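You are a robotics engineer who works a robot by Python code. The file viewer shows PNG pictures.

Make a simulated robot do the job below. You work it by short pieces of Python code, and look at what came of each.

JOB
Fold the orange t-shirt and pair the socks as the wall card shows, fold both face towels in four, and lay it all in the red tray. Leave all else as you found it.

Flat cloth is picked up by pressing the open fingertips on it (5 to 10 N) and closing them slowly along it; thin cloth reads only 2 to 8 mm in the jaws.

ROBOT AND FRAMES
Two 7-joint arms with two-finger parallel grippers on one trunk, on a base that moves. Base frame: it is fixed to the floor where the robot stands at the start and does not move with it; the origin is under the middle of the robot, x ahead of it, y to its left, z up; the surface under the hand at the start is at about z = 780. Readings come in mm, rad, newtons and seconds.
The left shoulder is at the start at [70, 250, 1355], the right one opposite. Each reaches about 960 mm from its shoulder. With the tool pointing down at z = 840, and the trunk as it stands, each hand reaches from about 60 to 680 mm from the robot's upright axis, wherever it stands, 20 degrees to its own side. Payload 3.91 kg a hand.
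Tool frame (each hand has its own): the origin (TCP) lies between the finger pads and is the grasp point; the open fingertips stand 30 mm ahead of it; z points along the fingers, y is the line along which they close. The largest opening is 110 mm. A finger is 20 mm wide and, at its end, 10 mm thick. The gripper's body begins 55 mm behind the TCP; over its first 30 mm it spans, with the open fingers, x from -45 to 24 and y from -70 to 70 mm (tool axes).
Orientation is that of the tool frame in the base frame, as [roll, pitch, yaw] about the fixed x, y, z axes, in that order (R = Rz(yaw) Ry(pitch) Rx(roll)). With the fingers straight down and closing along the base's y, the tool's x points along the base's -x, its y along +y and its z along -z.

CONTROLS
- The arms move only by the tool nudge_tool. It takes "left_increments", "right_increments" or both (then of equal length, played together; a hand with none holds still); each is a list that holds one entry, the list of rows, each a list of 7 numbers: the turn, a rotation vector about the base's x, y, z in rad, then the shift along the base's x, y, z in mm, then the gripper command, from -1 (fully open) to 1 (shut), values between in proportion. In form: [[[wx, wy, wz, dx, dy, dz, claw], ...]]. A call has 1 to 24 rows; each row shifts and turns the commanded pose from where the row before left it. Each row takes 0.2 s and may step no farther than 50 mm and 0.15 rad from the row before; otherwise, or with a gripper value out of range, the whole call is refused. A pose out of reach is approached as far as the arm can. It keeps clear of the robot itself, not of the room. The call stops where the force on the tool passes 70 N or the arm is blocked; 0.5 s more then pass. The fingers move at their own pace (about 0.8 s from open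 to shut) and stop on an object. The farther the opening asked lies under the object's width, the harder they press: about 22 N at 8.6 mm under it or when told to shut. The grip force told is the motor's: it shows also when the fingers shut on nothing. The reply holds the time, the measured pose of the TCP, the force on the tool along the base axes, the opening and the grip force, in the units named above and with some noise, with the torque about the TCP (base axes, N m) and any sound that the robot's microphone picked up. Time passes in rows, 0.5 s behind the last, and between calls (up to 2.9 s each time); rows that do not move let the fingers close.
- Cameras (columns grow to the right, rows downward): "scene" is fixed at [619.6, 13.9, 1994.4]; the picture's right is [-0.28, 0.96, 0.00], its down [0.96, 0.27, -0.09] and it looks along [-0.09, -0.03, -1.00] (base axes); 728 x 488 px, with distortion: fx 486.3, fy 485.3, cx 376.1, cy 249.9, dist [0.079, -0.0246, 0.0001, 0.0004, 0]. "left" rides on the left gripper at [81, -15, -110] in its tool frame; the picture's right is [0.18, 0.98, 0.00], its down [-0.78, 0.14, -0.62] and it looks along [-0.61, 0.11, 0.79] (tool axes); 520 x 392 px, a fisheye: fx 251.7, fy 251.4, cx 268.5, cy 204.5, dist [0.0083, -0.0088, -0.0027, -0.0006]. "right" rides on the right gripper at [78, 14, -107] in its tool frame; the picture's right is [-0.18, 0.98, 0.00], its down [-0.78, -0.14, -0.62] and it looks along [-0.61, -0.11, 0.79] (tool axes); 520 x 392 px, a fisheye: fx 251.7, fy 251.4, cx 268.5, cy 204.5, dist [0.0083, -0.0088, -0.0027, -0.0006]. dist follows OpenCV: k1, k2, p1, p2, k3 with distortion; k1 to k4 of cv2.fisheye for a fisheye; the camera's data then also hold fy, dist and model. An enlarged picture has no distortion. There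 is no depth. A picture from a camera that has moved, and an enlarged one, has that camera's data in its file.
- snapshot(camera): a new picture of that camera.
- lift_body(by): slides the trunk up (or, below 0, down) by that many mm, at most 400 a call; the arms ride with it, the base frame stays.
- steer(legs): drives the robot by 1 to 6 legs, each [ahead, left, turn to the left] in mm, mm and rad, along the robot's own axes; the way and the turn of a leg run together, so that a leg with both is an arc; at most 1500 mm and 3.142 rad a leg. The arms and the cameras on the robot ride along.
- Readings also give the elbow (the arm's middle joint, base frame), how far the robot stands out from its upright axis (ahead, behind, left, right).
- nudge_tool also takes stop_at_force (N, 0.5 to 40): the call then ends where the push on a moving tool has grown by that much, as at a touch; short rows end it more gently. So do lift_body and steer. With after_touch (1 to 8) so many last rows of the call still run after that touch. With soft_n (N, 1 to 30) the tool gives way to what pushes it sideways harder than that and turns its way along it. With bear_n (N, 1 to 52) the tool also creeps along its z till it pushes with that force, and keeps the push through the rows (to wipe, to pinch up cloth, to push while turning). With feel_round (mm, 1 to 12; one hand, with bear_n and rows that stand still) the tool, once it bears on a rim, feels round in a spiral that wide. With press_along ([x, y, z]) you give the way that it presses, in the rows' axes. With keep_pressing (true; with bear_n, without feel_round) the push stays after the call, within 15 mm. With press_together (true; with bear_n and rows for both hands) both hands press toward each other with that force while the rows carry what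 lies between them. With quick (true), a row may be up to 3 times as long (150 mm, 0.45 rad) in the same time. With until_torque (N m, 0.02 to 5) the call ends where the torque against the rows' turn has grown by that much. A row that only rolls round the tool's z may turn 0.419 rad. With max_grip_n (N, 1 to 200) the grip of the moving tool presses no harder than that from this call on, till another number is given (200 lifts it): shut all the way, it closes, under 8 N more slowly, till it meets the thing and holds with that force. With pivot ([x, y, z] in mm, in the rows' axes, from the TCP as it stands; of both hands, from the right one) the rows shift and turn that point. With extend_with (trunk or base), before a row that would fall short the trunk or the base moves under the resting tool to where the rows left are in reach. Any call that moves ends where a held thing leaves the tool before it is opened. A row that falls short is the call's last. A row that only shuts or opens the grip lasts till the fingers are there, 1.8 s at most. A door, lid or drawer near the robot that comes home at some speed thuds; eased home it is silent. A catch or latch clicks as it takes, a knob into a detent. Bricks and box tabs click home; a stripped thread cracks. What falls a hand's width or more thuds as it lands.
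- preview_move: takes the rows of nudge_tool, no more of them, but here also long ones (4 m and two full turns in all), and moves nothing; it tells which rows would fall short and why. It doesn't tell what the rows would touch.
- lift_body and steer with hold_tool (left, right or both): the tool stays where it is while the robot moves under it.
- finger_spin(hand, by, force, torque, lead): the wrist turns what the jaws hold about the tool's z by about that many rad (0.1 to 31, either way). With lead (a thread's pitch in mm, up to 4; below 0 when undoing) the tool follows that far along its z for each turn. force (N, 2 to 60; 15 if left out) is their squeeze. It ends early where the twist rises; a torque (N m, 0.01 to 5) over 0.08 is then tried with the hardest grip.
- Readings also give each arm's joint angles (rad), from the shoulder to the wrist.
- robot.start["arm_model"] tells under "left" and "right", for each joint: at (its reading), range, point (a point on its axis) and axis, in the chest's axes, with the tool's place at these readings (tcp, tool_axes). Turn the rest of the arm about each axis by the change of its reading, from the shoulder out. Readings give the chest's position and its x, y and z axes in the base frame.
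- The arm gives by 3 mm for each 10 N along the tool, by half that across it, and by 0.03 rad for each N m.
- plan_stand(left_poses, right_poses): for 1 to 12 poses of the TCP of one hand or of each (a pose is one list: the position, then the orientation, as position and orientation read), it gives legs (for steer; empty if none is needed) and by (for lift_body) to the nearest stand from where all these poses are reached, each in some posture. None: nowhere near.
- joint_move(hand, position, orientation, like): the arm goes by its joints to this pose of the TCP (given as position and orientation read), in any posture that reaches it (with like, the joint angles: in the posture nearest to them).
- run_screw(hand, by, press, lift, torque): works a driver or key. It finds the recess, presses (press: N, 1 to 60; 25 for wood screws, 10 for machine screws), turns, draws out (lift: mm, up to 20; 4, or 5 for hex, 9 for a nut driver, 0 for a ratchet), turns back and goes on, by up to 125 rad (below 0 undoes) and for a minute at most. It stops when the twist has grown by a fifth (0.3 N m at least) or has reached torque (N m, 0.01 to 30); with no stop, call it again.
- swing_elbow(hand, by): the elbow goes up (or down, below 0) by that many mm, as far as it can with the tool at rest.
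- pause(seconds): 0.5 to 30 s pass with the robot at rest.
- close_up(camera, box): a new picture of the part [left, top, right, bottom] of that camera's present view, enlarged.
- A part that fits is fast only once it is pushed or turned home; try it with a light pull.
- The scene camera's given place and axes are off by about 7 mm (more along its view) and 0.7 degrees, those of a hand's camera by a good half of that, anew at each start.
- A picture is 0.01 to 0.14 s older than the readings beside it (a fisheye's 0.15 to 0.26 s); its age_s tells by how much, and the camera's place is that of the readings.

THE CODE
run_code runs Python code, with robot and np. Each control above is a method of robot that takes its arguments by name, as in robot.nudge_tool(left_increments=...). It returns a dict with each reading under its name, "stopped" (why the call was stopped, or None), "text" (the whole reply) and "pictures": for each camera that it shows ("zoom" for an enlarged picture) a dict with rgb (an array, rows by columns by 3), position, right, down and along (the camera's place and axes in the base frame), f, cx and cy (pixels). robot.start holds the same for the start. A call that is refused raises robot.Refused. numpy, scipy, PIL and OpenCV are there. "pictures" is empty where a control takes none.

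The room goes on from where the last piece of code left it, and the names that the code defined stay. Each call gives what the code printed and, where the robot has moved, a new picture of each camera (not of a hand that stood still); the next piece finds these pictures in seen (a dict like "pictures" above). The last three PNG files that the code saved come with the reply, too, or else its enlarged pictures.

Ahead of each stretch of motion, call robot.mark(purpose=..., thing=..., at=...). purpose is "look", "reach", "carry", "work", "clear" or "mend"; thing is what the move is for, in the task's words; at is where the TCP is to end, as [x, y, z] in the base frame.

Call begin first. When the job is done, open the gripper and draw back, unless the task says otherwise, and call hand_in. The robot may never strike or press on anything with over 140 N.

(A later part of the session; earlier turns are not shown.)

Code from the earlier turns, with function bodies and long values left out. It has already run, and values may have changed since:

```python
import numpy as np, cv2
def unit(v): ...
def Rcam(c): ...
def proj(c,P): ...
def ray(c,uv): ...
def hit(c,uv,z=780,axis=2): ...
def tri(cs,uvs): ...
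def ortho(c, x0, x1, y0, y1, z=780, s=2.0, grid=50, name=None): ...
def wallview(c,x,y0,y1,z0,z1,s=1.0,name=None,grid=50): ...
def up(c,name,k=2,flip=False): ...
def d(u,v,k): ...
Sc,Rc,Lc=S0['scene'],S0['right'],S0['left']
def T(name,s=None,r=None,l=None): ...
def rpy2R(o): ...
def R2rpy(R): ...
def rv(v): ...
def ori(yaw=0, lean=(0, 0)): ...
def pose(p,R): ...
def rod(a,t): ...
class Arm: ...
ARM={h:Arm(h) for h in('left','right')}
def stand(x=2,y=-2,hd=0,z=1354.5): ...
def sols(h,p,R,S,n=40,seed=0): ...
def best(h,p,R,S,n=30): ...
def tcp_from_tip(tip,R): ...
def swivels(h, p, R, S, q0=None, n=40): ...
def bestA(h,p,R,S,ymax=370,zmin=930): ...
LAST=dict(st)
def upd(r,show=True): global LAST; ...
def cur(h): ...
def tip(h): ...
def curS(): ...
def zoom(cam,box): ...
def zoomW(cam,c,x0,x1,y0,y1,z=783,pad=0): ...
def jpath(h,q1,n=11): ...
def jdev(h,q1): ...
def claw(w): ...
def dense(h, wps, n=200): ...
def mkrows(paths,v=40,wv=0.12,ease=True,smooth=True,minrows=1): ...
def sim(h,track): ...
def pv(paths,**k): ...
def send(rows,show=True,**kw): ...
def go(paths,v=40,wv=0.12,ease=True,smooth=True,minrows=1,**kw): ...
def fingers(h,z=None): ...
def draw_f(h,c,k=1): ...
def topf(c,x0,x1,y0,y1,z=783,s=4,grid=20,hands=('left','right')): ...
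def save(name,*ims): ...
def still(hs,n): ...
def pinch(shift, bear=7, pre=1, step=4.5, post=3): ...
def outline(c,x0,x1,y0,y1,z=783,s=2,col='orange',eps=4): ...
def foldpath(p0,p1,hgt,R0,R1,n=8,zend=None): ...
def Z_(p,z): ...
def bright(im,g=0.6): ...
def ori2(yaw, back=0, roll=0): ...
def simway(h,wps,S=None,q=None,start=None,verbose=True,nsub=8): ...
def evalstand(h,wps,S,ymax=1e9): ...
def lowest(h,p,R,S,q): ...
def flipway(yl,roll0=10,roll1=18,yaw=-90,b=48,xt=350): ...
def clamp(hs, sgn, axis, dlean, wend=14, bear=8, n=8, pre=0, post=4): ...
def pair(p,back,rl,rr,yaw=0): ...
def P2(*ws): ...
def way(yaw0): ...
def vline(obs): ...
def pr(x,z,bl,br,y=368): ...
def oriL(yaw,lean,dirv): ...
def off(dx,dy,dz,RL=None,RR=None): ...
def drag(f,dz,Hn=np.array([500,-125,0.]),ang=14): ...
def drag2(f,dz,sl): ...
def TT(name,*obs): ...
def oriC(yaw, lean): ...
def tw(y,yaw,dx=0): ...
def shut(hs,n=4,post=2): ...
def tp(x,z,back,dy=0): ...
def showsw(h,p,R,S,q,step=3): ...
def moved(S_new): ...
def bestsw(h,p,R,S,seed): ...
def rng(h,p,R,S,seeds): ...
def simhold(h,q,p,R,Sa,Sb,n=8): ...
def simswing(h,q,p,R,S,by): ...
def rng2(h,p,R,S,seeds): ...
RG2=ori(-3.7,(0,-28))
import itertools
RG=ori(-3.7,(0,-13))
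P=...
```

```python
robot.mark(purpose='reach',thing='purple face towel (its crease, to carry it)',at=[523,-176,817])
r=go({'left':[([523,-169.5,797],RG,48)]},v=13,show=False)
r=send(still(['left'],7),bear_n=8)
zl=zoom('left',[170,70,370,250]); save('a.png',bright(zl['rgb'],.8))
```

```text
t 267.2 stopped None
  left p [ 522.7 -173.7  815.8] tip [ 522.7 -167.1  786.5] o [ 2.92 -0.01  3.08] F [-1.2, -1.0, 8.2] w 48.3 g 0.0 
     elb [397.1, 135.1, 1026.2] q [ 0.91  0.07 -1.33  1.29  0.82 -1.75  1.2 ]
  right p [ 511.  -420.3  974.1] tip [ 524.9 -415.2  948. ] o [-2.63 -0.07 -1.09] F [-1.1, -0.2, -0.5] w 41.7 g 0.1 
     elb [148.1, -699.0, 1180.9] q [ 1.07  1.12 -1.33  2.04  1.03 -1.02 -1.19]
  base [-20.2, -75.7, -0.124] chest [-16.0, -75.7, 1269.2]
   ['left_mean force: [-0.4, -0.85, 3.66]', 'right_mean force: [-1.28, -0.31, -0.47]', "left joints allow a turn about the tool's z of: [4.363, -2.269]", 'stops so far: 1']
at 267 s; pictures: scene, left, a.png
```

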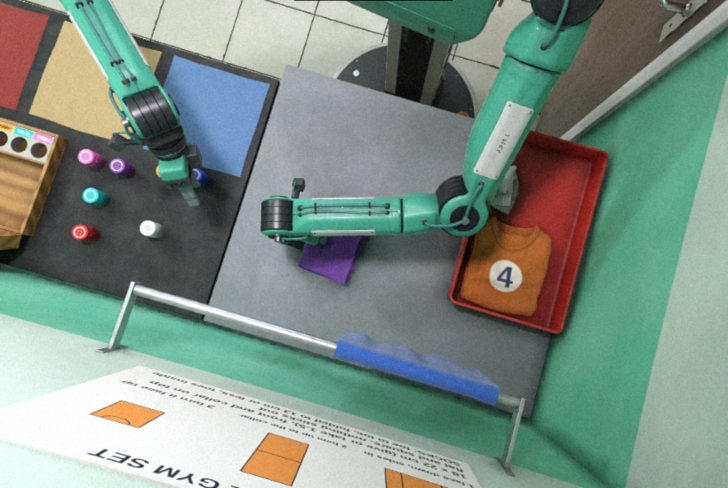

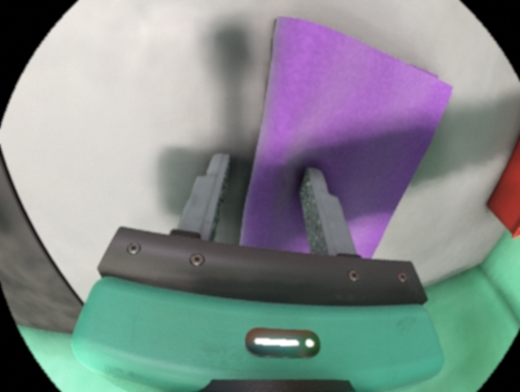

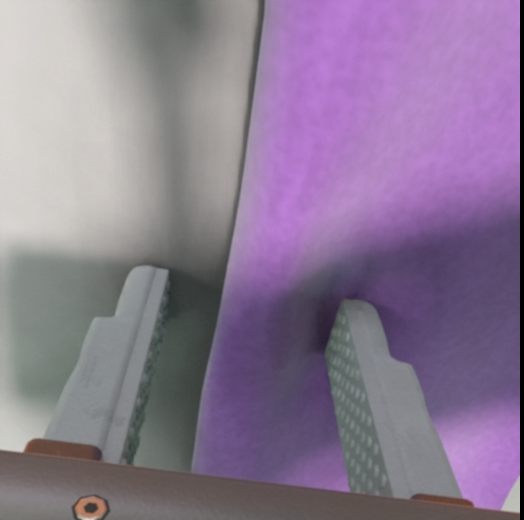

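```python
robot.mark(purpose='work',thing='purple face towel (grip the crease)',at=[523,-168,814])
r=clamp(['left'],{'left':1},[0.998,-0.064,0],14,wend=20,bear=7,n=7,post=5)
zl=zoom('left',[150,40,390,260]); save('a.png',bright(zl['rgb'],.8))
Z=zoomW('scene',Sc,400,660,-260,0,783); ortho(Z,400,660,-260,0,z=795,s=2.4,grid=20,name='top.png')
```

```text
t 270.4 stopped None
  left p [ 523.2 -166.2  812.8] tip [ 523.6 -152.5  786.1] o [ 2.67 -0.02  3.08] F [-0.2, -1.9, 6.9] w 11.1 g 22.0 
     elb [399.0, 95.8, 1036.9] q [ 0.94 -0.03 -1.42  1.15  0.78 -1.91  1.2 ]
  right p [ 511.1 -420.4  974.2] tip [ 525.  -415.3  948.1] o [-2.63 -0.07 -1.09] F [-1.3, -0.3, -0.4] w 41.7 g 0.1 
     elb [148.1, -699.0, 1180.9] q [ 1.07  1.12 -1.33  2.04  1.03 -1.02 -1.19]
  base [-20.2, -75.7, -0.124] chest [-15.7, -76.1, 1269.1]
   ['left_mean force: [0.07, -2.27, 5.87]', 'right_mean force: [-1.3, -0.34, -0.49]', "left joints allow a turn about the tool's z of: [4.363, -1.92]", 'stops so far: 1']
at 270 s; pictures: scene, left, a.png, top.png
```

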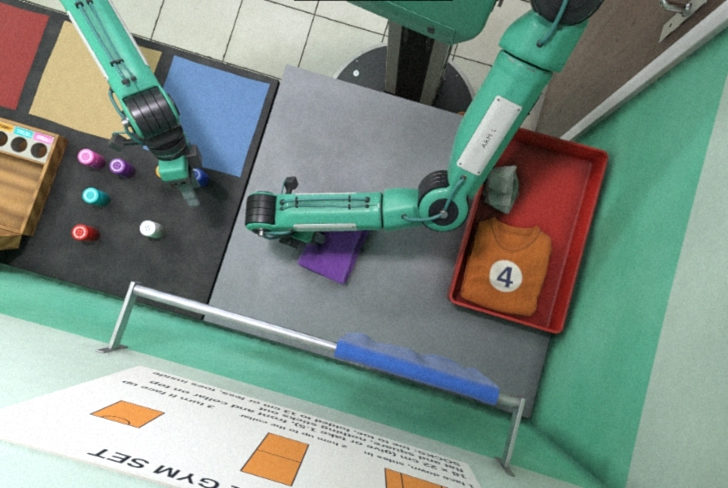

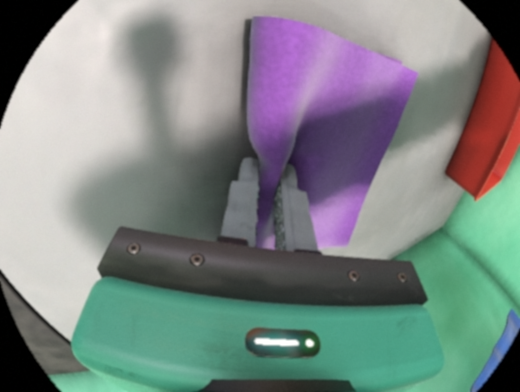

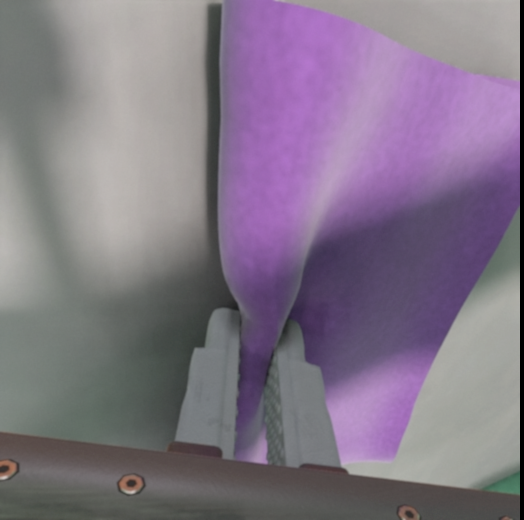

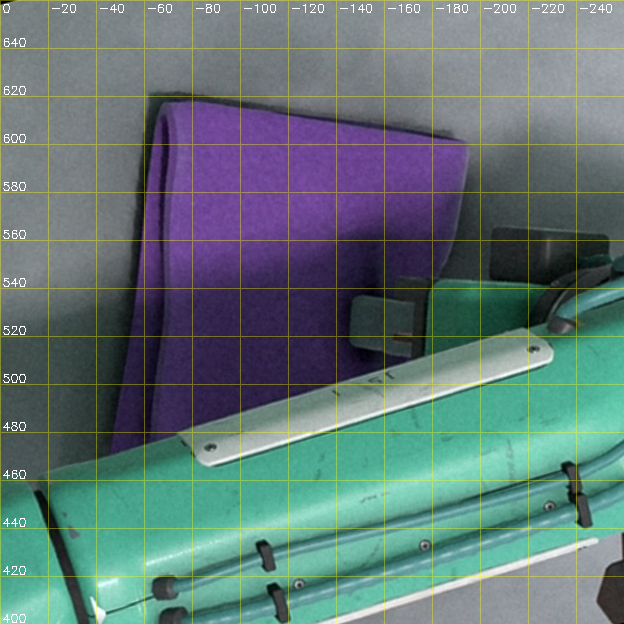

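```python
p1=np.array([440,-65,922.]); R1=ori(-3,(-24,-8))
P={'left':[([521,-135,815],ori(-3.7,(0,-20)),0),([495,-95,872],ori(-3.5,(-8,-11)),0),(p1,R1,0)]}
robot.mark(purpose='carry',thing='purple face towel (into the red tray)',at=[428,-69,949])
if pv(P,v=22,wv=0.08):
    r=go(P,v=22,wv=0.08)
    zl=zoom('left',[120,20,420,280]); zr=zoom('right',[200,150,460,330]); save('a.png',bright(zl['rgb'],.8),bright(zr['rgb'],.8))
```

```text
rows 11
  sim left elb end [ 392.  265. 1040.] ymax 265.0 zmin 1037.0 margin 0.01 err 0.0 q [ 0.9   0.4  -1.37  2.15  0.58 -2.    1.53]
  preview: every row is in reach
t 273.1 stopped None
  left p [428.  -67.3 947.2] tip [440.1 -63.1 920.1] o [2.97 0.41 3.06] F [0.0, -0.5, -0.8] w 10.4 g 21.4 
     elb [440.0, 267.0, 1126.0] q [ 1.18  0.42 -1.65  2.15  0.78 -1.83  1.78]
  right p [ 511.  -420.2  973.9] tip [ 524.8 -415.1  947.8] o [-2.63 -0.07 -1.09] F [-1.4, -0.4, -0.5] w 41.7 g 0.1 
     elb [146.9, -699.3, 1181.9] q [ 1.07  1.12 -1.33  2.04  1.03 -1.02 -1.19]
  base [-20.2, -75.7, -0.122] chest [-15.5, -75.1, 1270.3]
   ["left joints allow a turn about the tool's z of: [5.411, -1.396]", 'stops so far: 1']
at 273 s; pictures: scene, left, a.png
```

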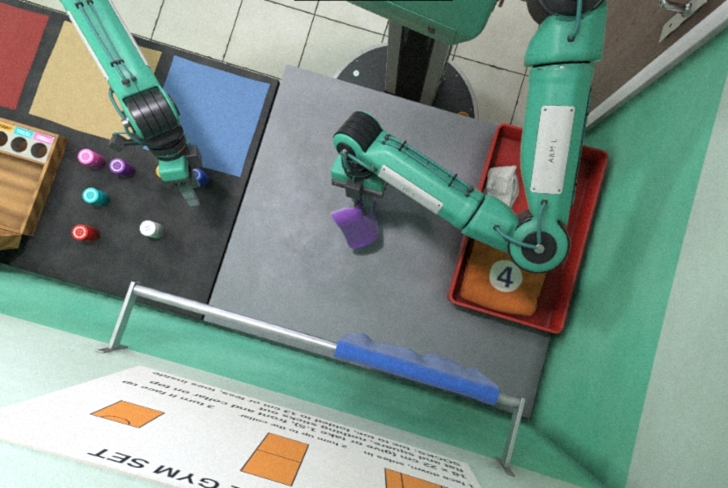

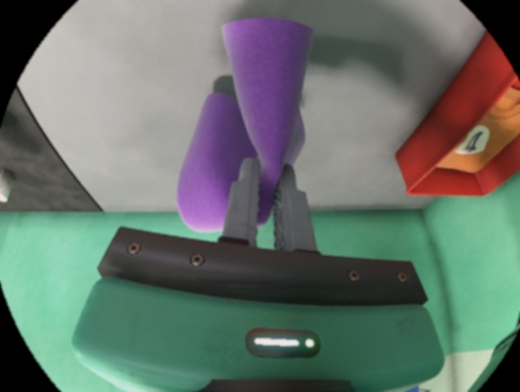

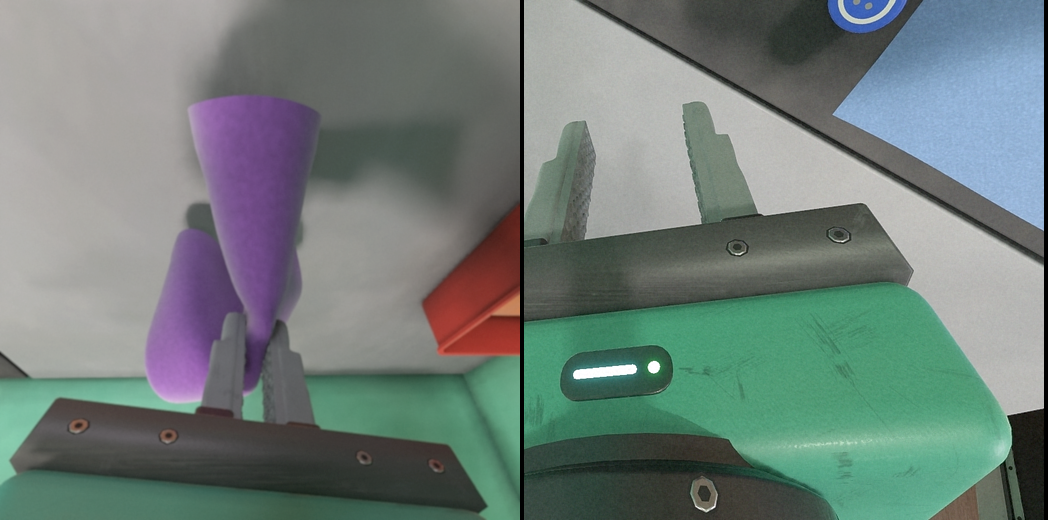

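```python
z=zoom('scene',[305,180,405,265]); save('a.png',bright(z['rgb'],.8))
z2=robot.snapshot(camera='right')['pictures']['right']; save('b.png',z2['rgb'])
```

```text
at 274 s; pictures: a.png, b.png
```

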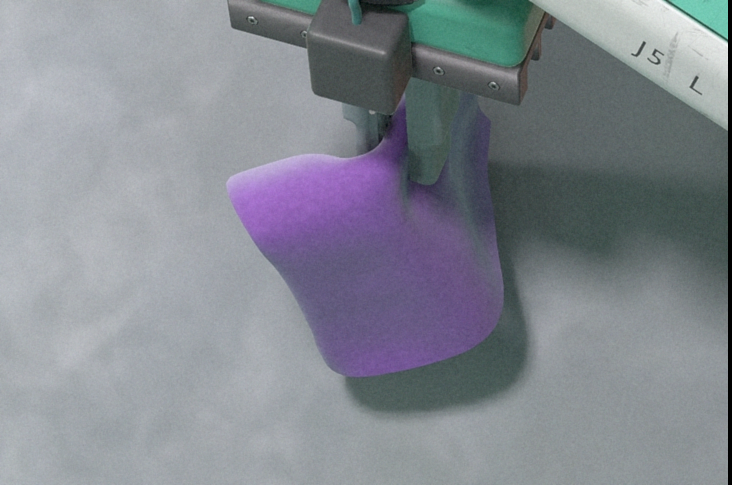

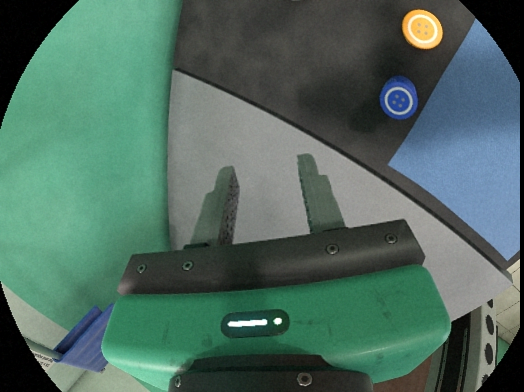

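```python
q=np.array(LAST['left_joint angles']); p1=tip('left'); R1=cur('left')[1]
for zt,hd in ((1440,0.03),(1480,0.03)):
    q1,Pq,e=simhold('left',q,p1,R1,(-20,-75,-0.123,1270),(-20,-75,-0.123,zt))
    c0,C0=stand(-20,-75,-0.123,zt); c1,C1=S=stand(-20,-75,hd,zt); p2=c1+C1@C0.T@(p1-c0); R2=C1@C0.T@R1
    t=lowest('left',p2,R2,S,q1); print(zt,p2.round(),'from',(ARM['left'].fk(q1)[2]@C1.T+c1)[3].round(),'lowest',t[1][3].round(),round(t[2],2))
    pa=np.array([300,235,962.]); Ra=ori(0,(-8,0))
    o=simway('left',[([385,110,958],ori(2,(-15,-3))),(pa,Ra)],S=S,q=t[0],start=(p2,R2))
    t=lowest('left',pa,Ra,S,o[-1][0]); print('  lowest',t[1][3].round(),round(t[2],2))
    o=simway('left',[([250,380,945],ori(0,(0,0))),([250,410,895],ori(0,(0,-10))),([250,370,835],ori(0,(0,-25))),([250,312,803],ori(0,(0,-35)))],S=S,q=t[0],start=(pa,Ra))
```

```text
1440 [433.   7. 920.] from [ 348.  318. 1226.] lowest [  48.  163. 1040.] 0.39
  left tip [385. 110. 958.] elb [   8.  239. 1046.] ymax 239 wr [ 328.   99. 1170.] m 0.26(j6) err 0 q [-0.13  0.17 -0.38  2.15 -0.03 -1.75  0.41]
  left tip [300. 235. 962.] elb [ -78.  325. 1087.] ymax 325 wr [ 269.  235. 1180.] m 0.21(j4) err 0 q [-0.37  0.39 -0.05  2.3   0.32 -1.74  0.26]
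  lowest [ -71.  158. 1056.] 0.18
  left tip [250. 380. 945.] elb [ -78.  242. 1063.] ymax 242 wr [ 250.  380. 1165.] m 0.11(j6) err 0 q [-0.35  0.14  0.51  2.16  0.3  -1.9  -0.38]
  left tip [250. 410. 895.] elb [ -94.  242. 1069.] ymax 242 wr [ 250.  372. 1112.] m 0.13(j6) err 0 q [-0.39  0.15  0.44  2.05  0.13 -1.68 -0.37]
  left tip [250. 370. 835.] elb [-110.  195. 1070.] ymax 236 wr [ 250.  277. 1034.] m 0.36(j6) err 0 q [-0.44  0.04  0.22  1.94 -0.3  -1.44 -0.18]
  left tip [250. 312. 803.] elb [-109.  150. 1070.] ymax 189 wr [250. 186. 983.] m 0.34(j2) err 0 q [-0.44 -0.06  0.06  1.83 -0.66 -1.36  0.02]
1480 [433.   7. 920.] from [ 340.  310. 1250.] lowest [  55.  184. 1080.] 0.44
  left tip [385. 110. 958.] elb [  10.  272. 1092.] ymax 272 wr [ 328.   99. 1170.] m 0.38(j6) err 0 q [-0.12  0.26 -0.46  2.06  0.01 -1.63  0.52]
  left tip [300. 235. 962.] elb [ -74.  370. 1148.] ymax 370 wr [ 269.  235. 1180.] m 0.30(j4) err 0 q [-0.38  0.52 -0.16  2.21  0.36 -1.58  0.39]
  lowest [ -79.  138. 1100.] 0.3
  left tip [250. 380. 945.] elb [ -81.  226. 1102.] ymax 226 wr [ 250.  380. 1165.] m 0.21(j6) err 0 q [-0.35  0.11  0.5   2.07  0.26 -1.79 -0.42]
  left tip [250. 410. 895.] elb [ -91.  226. 1105.] ymax 226 wr [ 250.  372. 1112.] m 0.24(j6) err 0 q [-0.38  0.11  0.44  1.95  0.09 -1.57 -0.4 ]
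  left tip [250. 370. 835.] elb [ -99.  176. 1105.] ymax 220 wr [ 250.  277. 1034.] m 0.39(j2) err 0 q [-0.41 -0.01  0.25  1.83 -0.34 -1.33 -0.19]
  left tip [250. 312. 803.] elb [ -95.  130. 1107.] ymax 170 wr [250. 186. 983.] m 0.28(j2) err 0 q [-0.4  -0.12  0.12  1.7  -0.71 -1.24  0.03]
at 274 s; pictures: none, as the robot has not moved
```

```python
robot.mark(purpose='carry',thing='purple face towel (into the red tray)',at=[421,3,947])
r=upd(robot.lift_body(by=180,hold_tool='both'),False)
if not r['stopped']:
    r=upd(robot.steer(legs=[[0,0,0.153]]),False)
    t=lowest('left',tip('left'),cur('left')[1],curS(),LAST['left_joint angles']); print(LAST['left_elbow'],t[1][3].round(),t[0].round(2))
    r=upd(robot.swing_elbow(hand='left',by=float(t[1][3,2]-LAST['left_elbow'][2]+1)))
```

```text
[346.7, 317.9, 1231.0] [  45.  162. 1050.] [-0.03 -0.01 -0.62  1.83 -0.41 -1.58  0.64]
t 281.0 stopped None
  left p [422.2   1.4 946.2] tip [433.6   7.3 919.1] o [ 2.97  0.41 -3.07] F [0.1, -0.5, -0.5] w 10.4 g 21.7 
     elb [87.9, 223.0, 1053.9] q [ 0.08  0.14 -0.79  1.84 -0.26 -1.65  0.83]
  right p [ 558.  -334.   973.3] tip [ 571.1 -326.9  947.3] o [-2.62 -0.07 -0.95] F [-1.4, -0.4, -0.7] w 41.7 g 0.0 
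     elb [249.1, -634.1, 1286.9] q [ 0.82  0.97 -1.44  1.77  0.74 -0.73 -1.13]
  base [-20.7, -71.8, 0.035] chest [-15.4, -75.2, 1448.9]
   ['stops so far: 1']
at 281 s; pictures: scene, right, left
```

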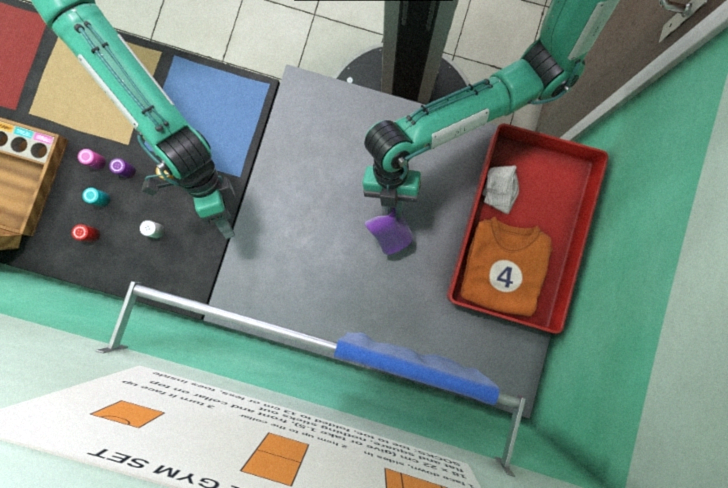

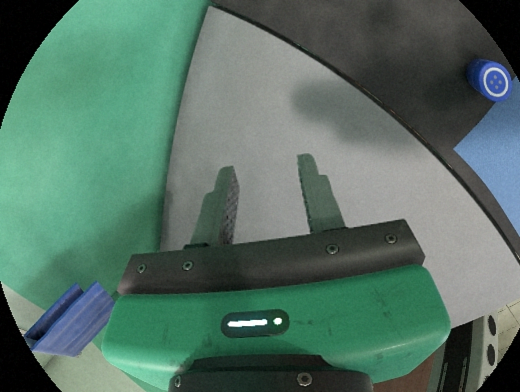

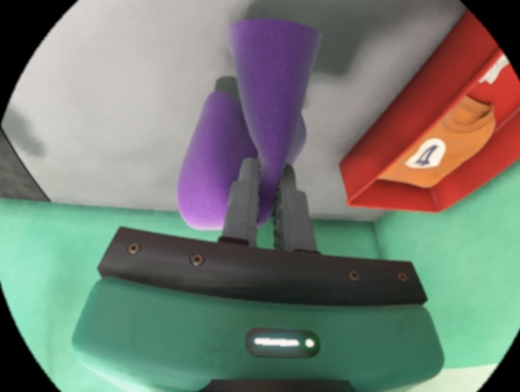

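```python
P={'left':[([390,85,950],ori(3,(-13,-3)),0),([325,165,962],ori(1,(-3,2)),0)]}
robot.mark(purpose='carry',thing='purple face towel (into the red tray)',at=[323,166,992])
if pv(P,v=26,wv=0.07):
    r=go(P,v=26,wv=0.07)
    zl=zoom('left',[120,20,420,280]); z=zoomW('scene',Sc,200,450,50,300,900); save('a.png',bright(zl['rgb'],.8),bright(z['rgb'],.8))
```

```text
rows 9
  sim left elb end [   3.  354. 1092.] ymax 354.0 zmin 1054.0 margin 0.2 err 0.0 q [-0.14  0.48 -0.36  2.21  0.4  -1.8   0.57]
  preview: every row is in reach
t 283.5 stopped None
  left p [323.7 166.3 992.7] tip [325.2 165.2 962.8] o [-3.1   0.05 -3.12] F [0.0, -0.3, -0.9] w 10.4 g 20.9 
     elb [1.0, 355.1, 1092.0] q [-0.15  0.48 -0.36  2.22  0.4  -1.8   0.57]
  right p [ 557.9 -333.8  973.4] tip [ 571.  -326.7  947.4] o [-2.62 -0.07 -0.95] F [-1.2, -0.7, -0.5] w 41.7 g 0.1 
     elb [248.1, -634.0, 1287.8] q [ 0.82  0.97 -1.44  1.77  0.74 -0.72 -1.13]
  base [-20.7, -71.8, 0.035] chest [-15.8, -74.2, 1449.4]
   ["left joints allow a turn about the tool's z of: [4.363, -1.92]", 'stops so far: 1']
at 284 s; pictures: scene, left, a.png
```

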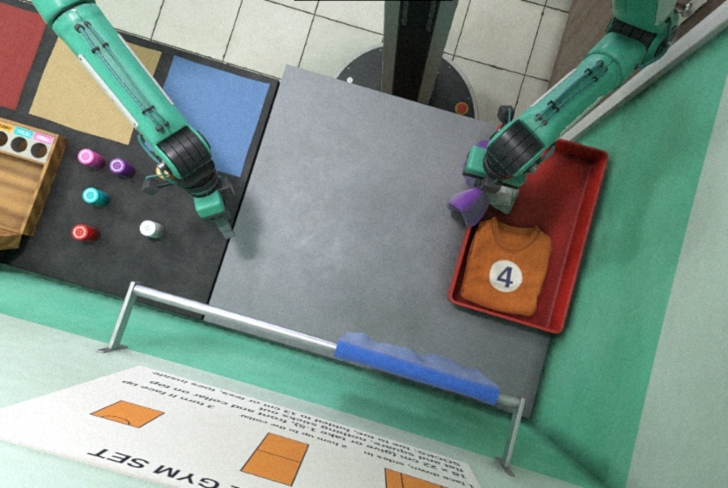

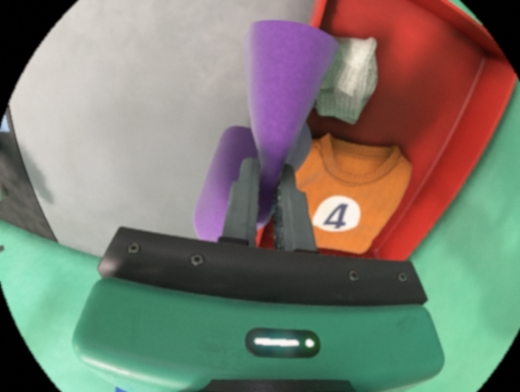

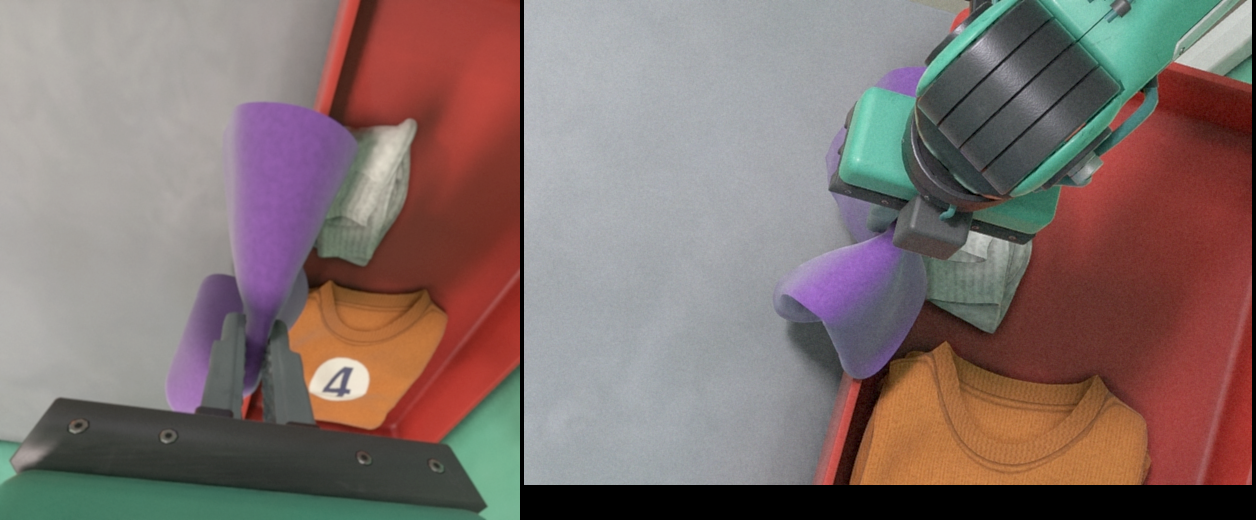

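```python
t=lowest('left',tip('left'),cur('left')[1],curS(),LAST['left_joint angles']); print(LAST['left_elbow'],t[1][3].round(),t[0].round(2),t[2])
for tt in swivels('left',cur('left')[0],cur('left')[1],curS(),q0=np.array(LAST['left_joint angles'])):
    if tt[1][3,1]<360 and tt[1][3,2]<1100: print(tt[1][3].round(),round(tt[2],2))
r=upd(robot.swing_elbow(hand='left',by=-50))
```

```text
[1.0, 355.1, 1092.0] [ -34.  171. 1057.] [-0.24 -0.01 -0.04  2.21  0.02 -1.92  0.03] 0.0858233058875204
[  -8.  325. 1080.] 0.17
[ -17.  296. 1071.] 0.14
[ -25.  266. 1064.] 0.12
[ -30.  235. 1060.] 0.1
[ -33.  203. 1057.] 0.09
[ -34.  171. 1057.] 0.09
[ -33.  140. 1058.] 0.09
[ -30.  108. 1062.] 0.09
[ -25.   77. 1068.] 0.11
[ -18.   47. 1076.] 0.06
[ -11.   24. 1084.] 0.0
t 286.4 stopped None
  left p [323.2 166.4 992.4] tip [324.8 165.4 962.5] o [-3.11  0.05 -3.12] F [0.1, -0.2, -1.4] w 10.4 g 21.8 
     elb [-38.0, 191.1, 1058.1] q [-0.25  0.04 -0.07  2.22  0.06 -1.92  0.08]
  right p [ 557.8 -333.9  973.4] tip [ 570.9 -326.8  947.4] o [-2.62 -0.07 -0.95] F [-1.3, -0.6, -0.7] w 41.7 g 0.0 
     elb [249.0, -633.9, 1288.0] q [ 0.82  0.97 -1.44  1.77  0.74 -0.73 -1.13]
  base [-20.7, -71.8, 0.035] chest [-16.0, -74.6, 1449.6]
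   ['stops so far: 1']
at 286 s; pictures: scene
```

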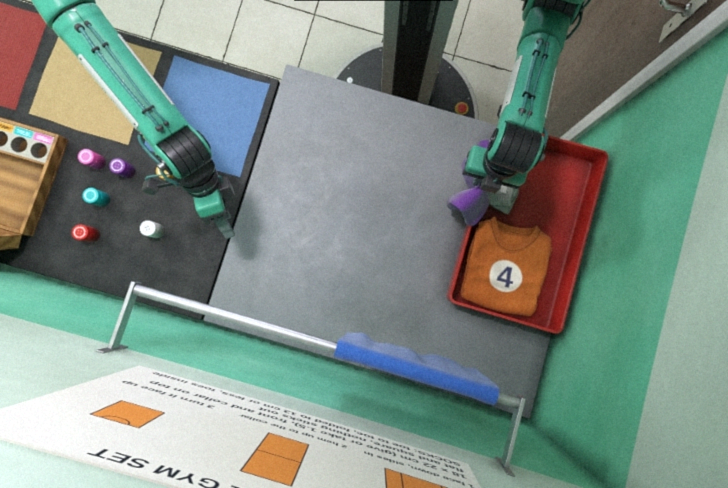

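```python
P={'left':[([288,255,958],ori(0,(-5,-4)),0),([254,388,925],ori(0,(0,-16)),0)]}
robot.mark(purpose='carry',thing='purple face towel (into the red tray)',at=[254,380,954])
if pv(P,v=24,wv=0.07):
    r=go(P,v=24,wv=0.07)
    zl=zoom('left',[100,0,440,280]); z=zoomW('scene',Sc,130,400,230,470,830); save('a.png',bright(zl['rgb'],.8),bright(z['rgb'],.8))
```

```text
rows 11
  sim left elb end [-114.  302. 1102.] ymax 302.0 zmin 1057.0 margin 0.09 err 0.1 q [-0.46  0.32  0.23  2.13  0.11 -1.69 -0.08]
  preview: every row is in reach
t 289.1 stopped None
  left p [253.2 379.6 954.2] tip [253.2 388.  925.4] o [ 2.86 -0.    3.14] F [-0.4, -0.7, -0.6] w 10.4 g 20.7 
     elb [-117.1, 306.1, 1105.0] q [-0.48  0.33  0.22  2.14  0.11 -1.69 -0.08]
  right p [ 557.7 -333.5  973.8] tip [ 570.8 -326.4  947.8] o [-2.62 -0.07 -0.95] F [-1.3, -0.6, -0.5] w 41.7 g 0.0 
     elb [249.0, -633.9, 1288.0] q [ 0.82  0.97 -1.44  1.77  0.74 -0.72 -1.13]
  base [-20.7, -71.8, 0.035] chest [-16.6, -73.5, 1449.5]
   ["left joints allow a turn about the tool's z of: [3.84, -1.396]", 'stops so far: 1']
at 289 s; pictures: scene, left, a.png
```

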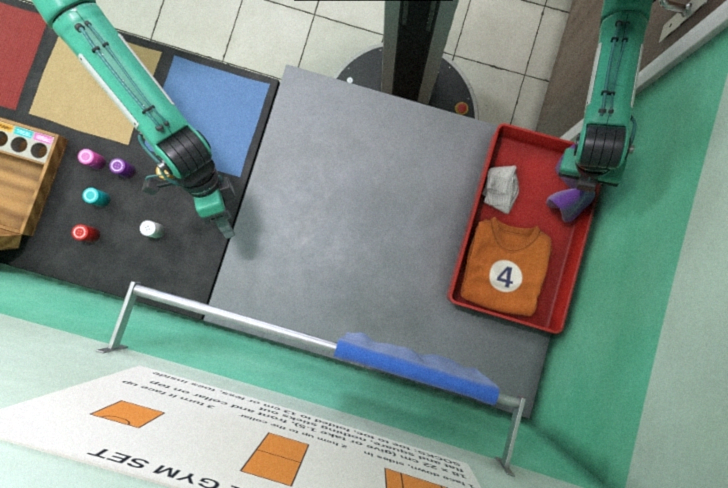

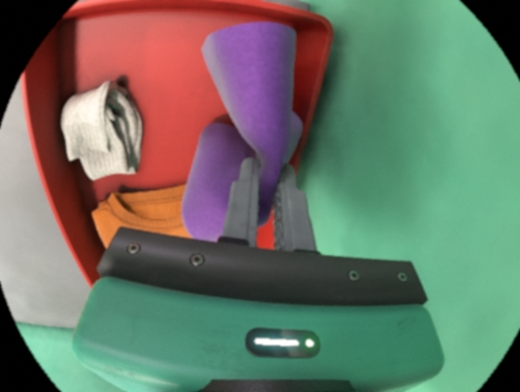

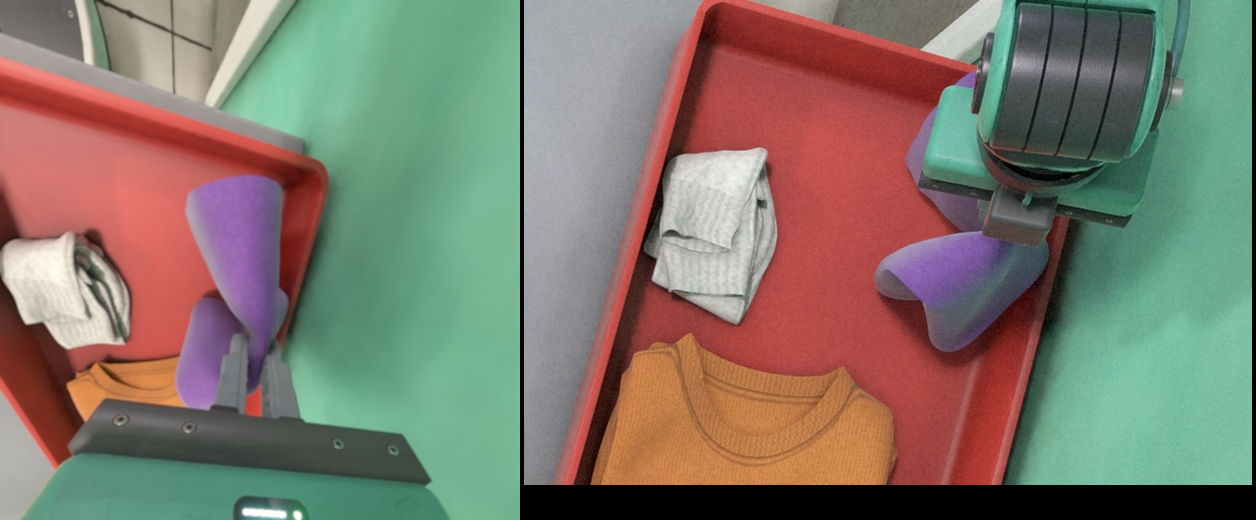

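```python
Rl_=ori(0,(0,-8))
P={'left':[([253,335,930],ori(0,(0,-10)),0),([252,306,915],ori(0,(0,-5)),0),([252,315,888],ori(0,(0,-4)),0),([252,348,852],ori(0,(0,-7)),0)]}
robot.mark(purpose='carry',thing='purple face towel (lay it in the red tray)',at=[252,396,831])
if pv(P,v=17,wv=0.07):
    r=go(P,v=17,wv=0.07)
    zl=zoom('left',[100,0,440,280]); z=zoomW('scene',Sc,130,400,230,470,810); save('a.png',bright(zl['rgb'],.8),bright(z['rgb'],.8))
```

```text
rows 11
  sim left elb end [-115.  277. 1094.] ymax 306.0 zmin 1092.0 margin 0.25 err 0.3 q [-0.46  0.25  0.19  1.98  0.19 -1.55 -0.1 ]
  preview: every row is in reach
t 291.9 stopped None
  left p [253.2 344.4 881.2] tip [253.1 347.9 851.4] o [ 3.03 -0.   -3.14] F [0.1, -0.2, -0.5] w 10.4 g 20.8 
     elb [-115.0, 275.0, 1093.9] q [-0.46  0.25  0.2   1.98  0.19 -1.55 -0.11]
  right p [ 557.8 -333.6  973.7] tip [ 570.9 -326.5  947.7] o [-2.62 -0.07 -0.95] F [-1.3, -0.6, -0.5] w 41.7 g 0.0 
     elb [249.0, -633.9, 1288.0] q [ 0.82  0.97 -1.44  1.77  0.74 -0.72 -1.13]
  base [-20.7, -71.8, 0.035] chest [-16.5, -73.6, 1449.1]
   ["left joints allow a turn about the tool's z of: [3.84, -1.222]", 'stops so far: 1']
at 292 s; pictures: scene, left, a.png
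```

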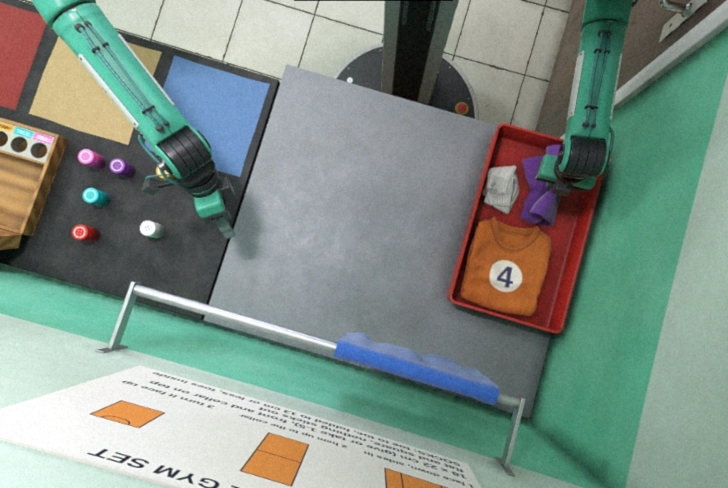

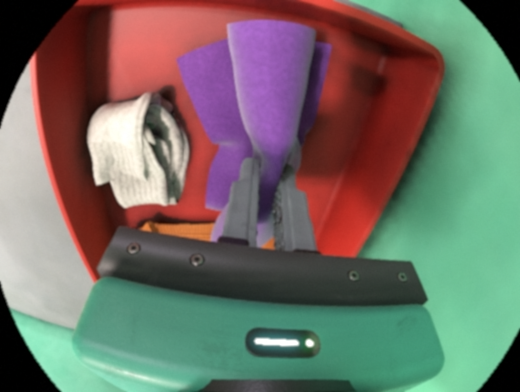

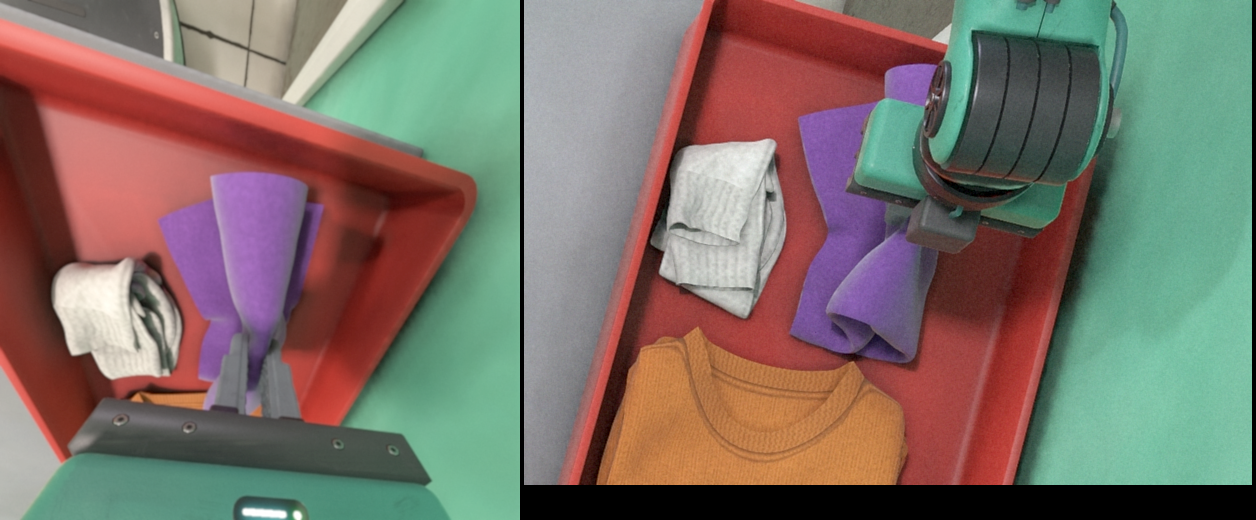

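```python
print(hit(zl,[(160,220),(322,205),(208,320),(200,378)],788))
print(hit(z,[(799-524,117),(791-524,333),(828-524,235),(915-524,360)],788))
for zz in (788,810,830,850): print(zz,hit(zl,[(322,205),(212,175),(306,183)],zz).round())
zl2=zoom('left',[160,0,360,200]); z2=zoomW('scene',Sc,150,360,270,400,810); save('a.png',bright(zl2['rgb'],.7),bright(z2['rgb'],.7))
```

```text
[[196.61582078 275.44484379 788.        ]
 [167.06911536 389.87196032 788.        ]
 [268.79060715 312.82109691 788.        ]
 [339.94230164 307.75667015 788.        ]]
[[193.24595068 274.20953656 788.        ]
 [338.36769324 306.03800716 788.        ]
 [266.70974041 313.35324849 788.        ]
 [333.16958846 390.62579086 788.        ]]
788 [[167. 390. 788.]
 [166. 310. 788.]
 [158. 374. 788.]]
810 [[168. 382. 810.]
 [166. 311. 810.]
 [159. 368. 810.]]
830 [[168. 375. 830.]
 [167. 312. 830.]
 [161. 362. 830.]]
850 [[169. 368. 850.]
 [168. 312. 850.]
 [162. 357. 850.]]
at 292 s; pictures: a.png
```

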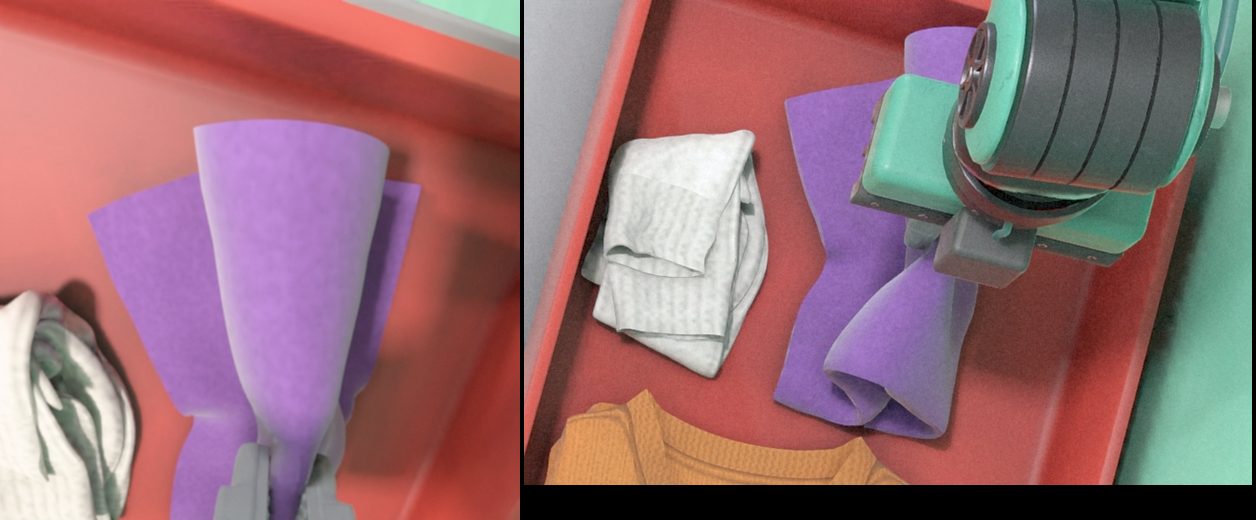

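```python
P={'left':[([253,385,836],ori(0,(0,-13)),0),([253,408,815],ori(0,(0,-20)),0),([253,409,803],ori(0,(0,-20)),0)]}
if pv(P,v=13,wv=0.06):
    r=go(P,v=13,wv=0.06,stop_at_force=10)
    zl=zoom('left',[100,0,440,280]); z=zoomW('scene',Sc,130,400,230,470,810); save('a.png',bright(zl['rgb'],.8),bright(z['rgb'],.8))
```

```text
rows 8
  sim left elb end [-105.  285. 1092.] ymax 288.0 zmin 1092.0 margin 0.45 err 0.2 q [-0.43  0.27  0.15  1.79 -0.04 -1.37 -0.05]
  preview: every row is in reach
t 295.5 stopped None
  left p [253.3 399.  832.8] tip [253.4 409.2 804.6] o [2.79 0.   3.14] F [0.2, 0.4, 3.7] w 10.2 g 21.1 
     elb [-107.1, 285.9, 1094.0] q [-0.44  0.28  0.16  1.8  -0.03 -1.37 -0.05]
  right p [ 557.7 -333.8  973.7] tip [ 570.8 -326.7  947.7] o [-2.62 -0.07 -0.95] F [-1.2, -0.6, -0.5] w 41.7 g 0.0 
     elb [249.0, -633.9, 1288.0] q [ 0.82  0.97 -1.44  1.77  0.74 -0.72 -1.13]
  base [-20.7, -71.8, 0.035] chest [-16.6, -74.0, 1449.2]
   ["left joints allow a turn about the tool's z of: [4.014, -1.396]", 'stops so far: 1']
at 295 s; pictures: scene, left, a.png
```

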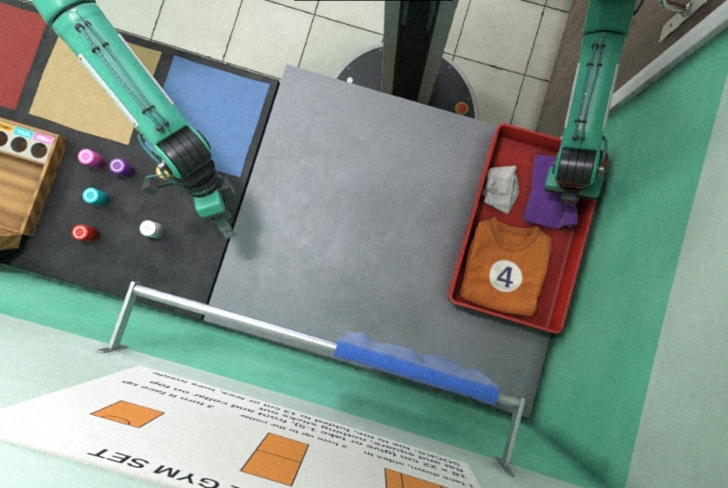

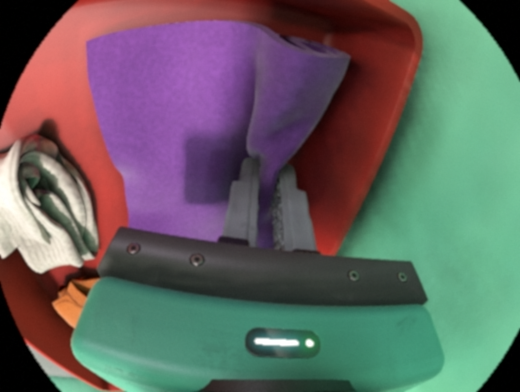

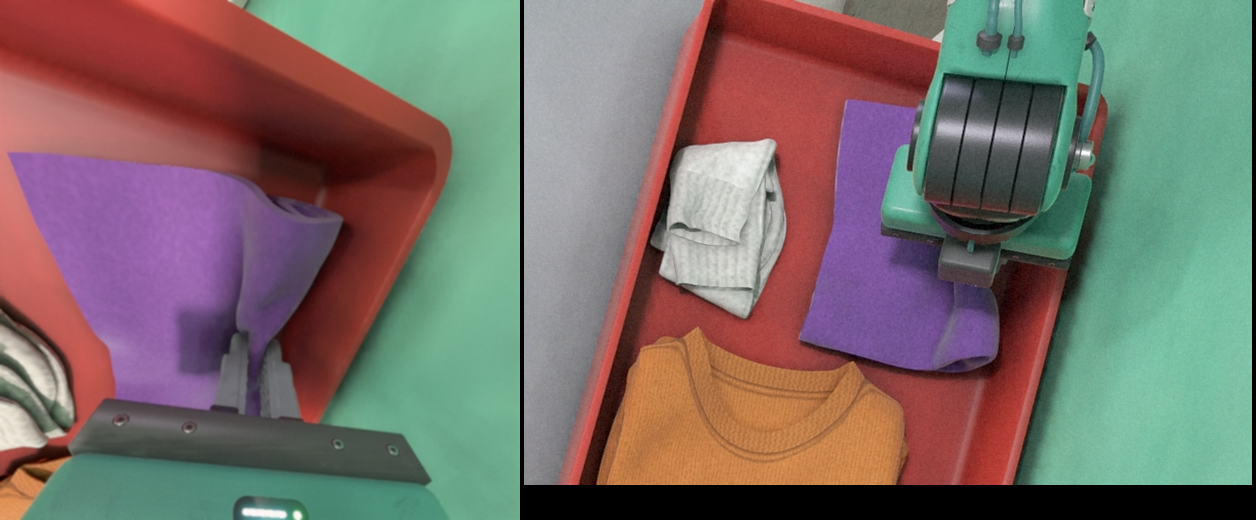

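```python
robot.mark(purpose='clear',thing='purple face towel (let go in the red tray)',at=[285,340,920])
P={'left':[([253,410,807],ori(0,(0,-20)),26),([253,407,822],ori(0,(0,-20)),34),([255,395,852],ori(0,(0,-20)),38),([300,345,890],ori(-10,(-12,-16)),42)]}
if pv(P,v=14,wv=0.07):
    r=go(P,v=14,wv=0.07)
    zl=zoom('left',[100,0,440,280]); z=zoomW('scene',Sc,130,400,230,470,810); save('a.png',bright(zl['rgb'],.8),bright(z['rgb'],.8))
```

```text
rows 10
  sim left elb end [-116.  289. 1098.] ymax 289.0 zmin 1092.0 margin 0.44 err 0.3 q [-0.46  0.29  0.09  2.08  0.01 -1.42 -0.13]
  preview: every row is in reach
t 297.7 stopped None
  left p [292.8 336.7 916.9] tip [299.1 345.  888.8] o [2.82 0.16 2.94] F [-0.5, -0.3, 0.0] w 41.1 g 0.0 
     elb [-119.0, 289.0, 1100.2] q [-0.48  0.29  0.09  2.08  0.01 -1.41 -0.13]
  right p [ 557.9 -333.6  973.6] tip [ 571.  -326.5  947.6] o [-2.62 -0.07 -0.95] F [-1.3, -0.5, -0.5] w 41.7 g 0.0 
     elb [249.0, -633.9, 1288.0] q [ 0.82  0.97 -1.44  1.77  0.74 -0.73 -1.13]
  base [-20.7, -71.8, 0.035] chest [-16.3, -73.9, 1449.1]
   ["left joints allow a turn about the tool's z of: [4.014, -1.222]", 'stops so far: 1']
at 298 s; pictures: scene, left, a.png
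```

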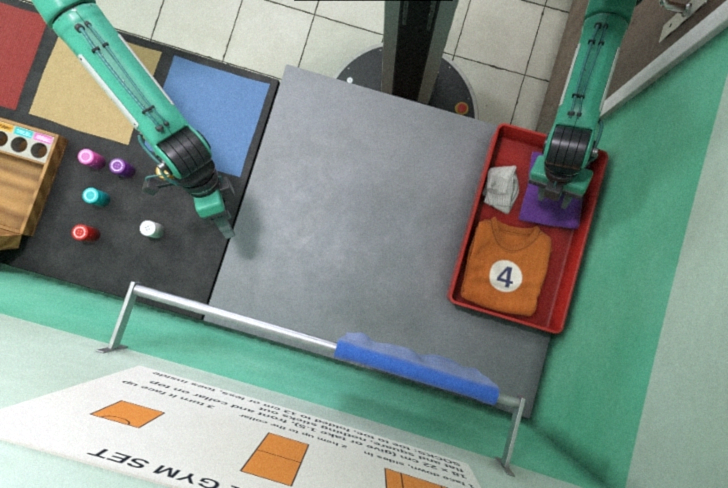

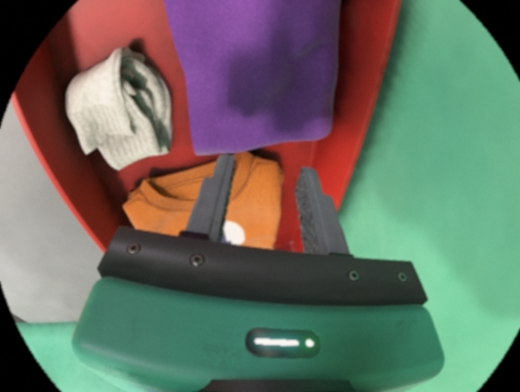

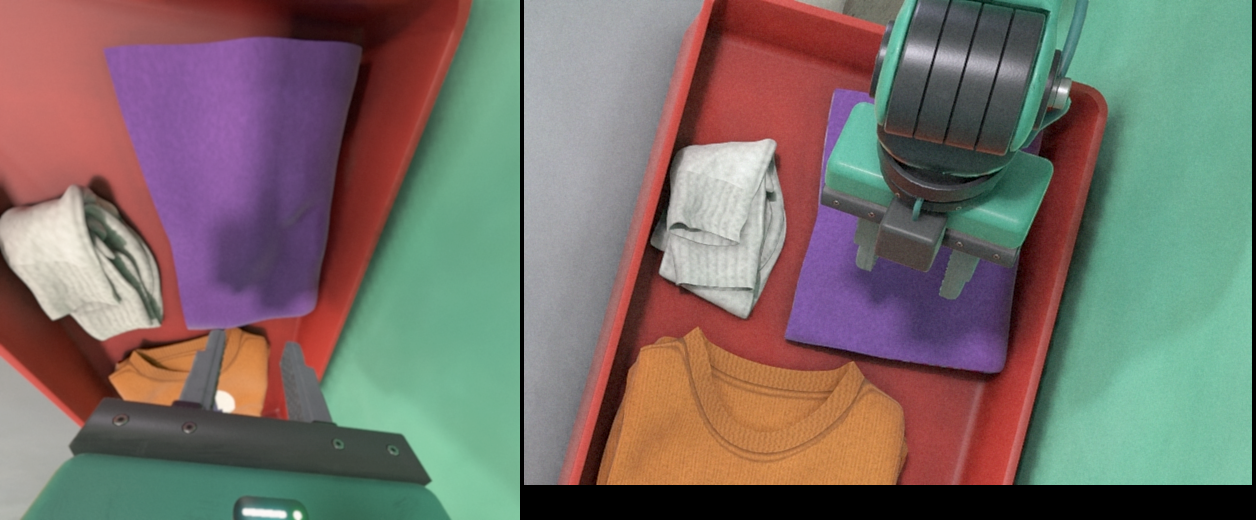

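```python
Z=zoomW('scene',Sc,330,600,170,430,z=800); im=ortho(Z,330,600,170,430,z=797,s=3.6,grid=20); save('a.png',bright(im,.8)); pts=outline(Z,345,600,170,430,z=797)
l=robot.snapshot(camera='left')['pictures']['left']
save('b.png',bright(ortho(l,140,400,180,460,z=800,s=2.6,grid=20),.8))
zb=zoom('scene',[320,315,520,420]); save('c.png',bright(zb['rgb'],.8))
```

```text
(569,219) (576,260) (576,316) (568,383) (564,390) (550,396) (524,392) (507,396) (456,398) (396,398) (367,385) (357,359) (348,348) (358,334) (366,296) (363,260) (354,242) (364,234) (366,222) (377,210) (394,206) (415,207) (444,202) (557,211)
  rect [463. 301.] [228. 196.] 1.6 fill 0.88
at 298 s; pictures: a.png, b.png, c.png
```

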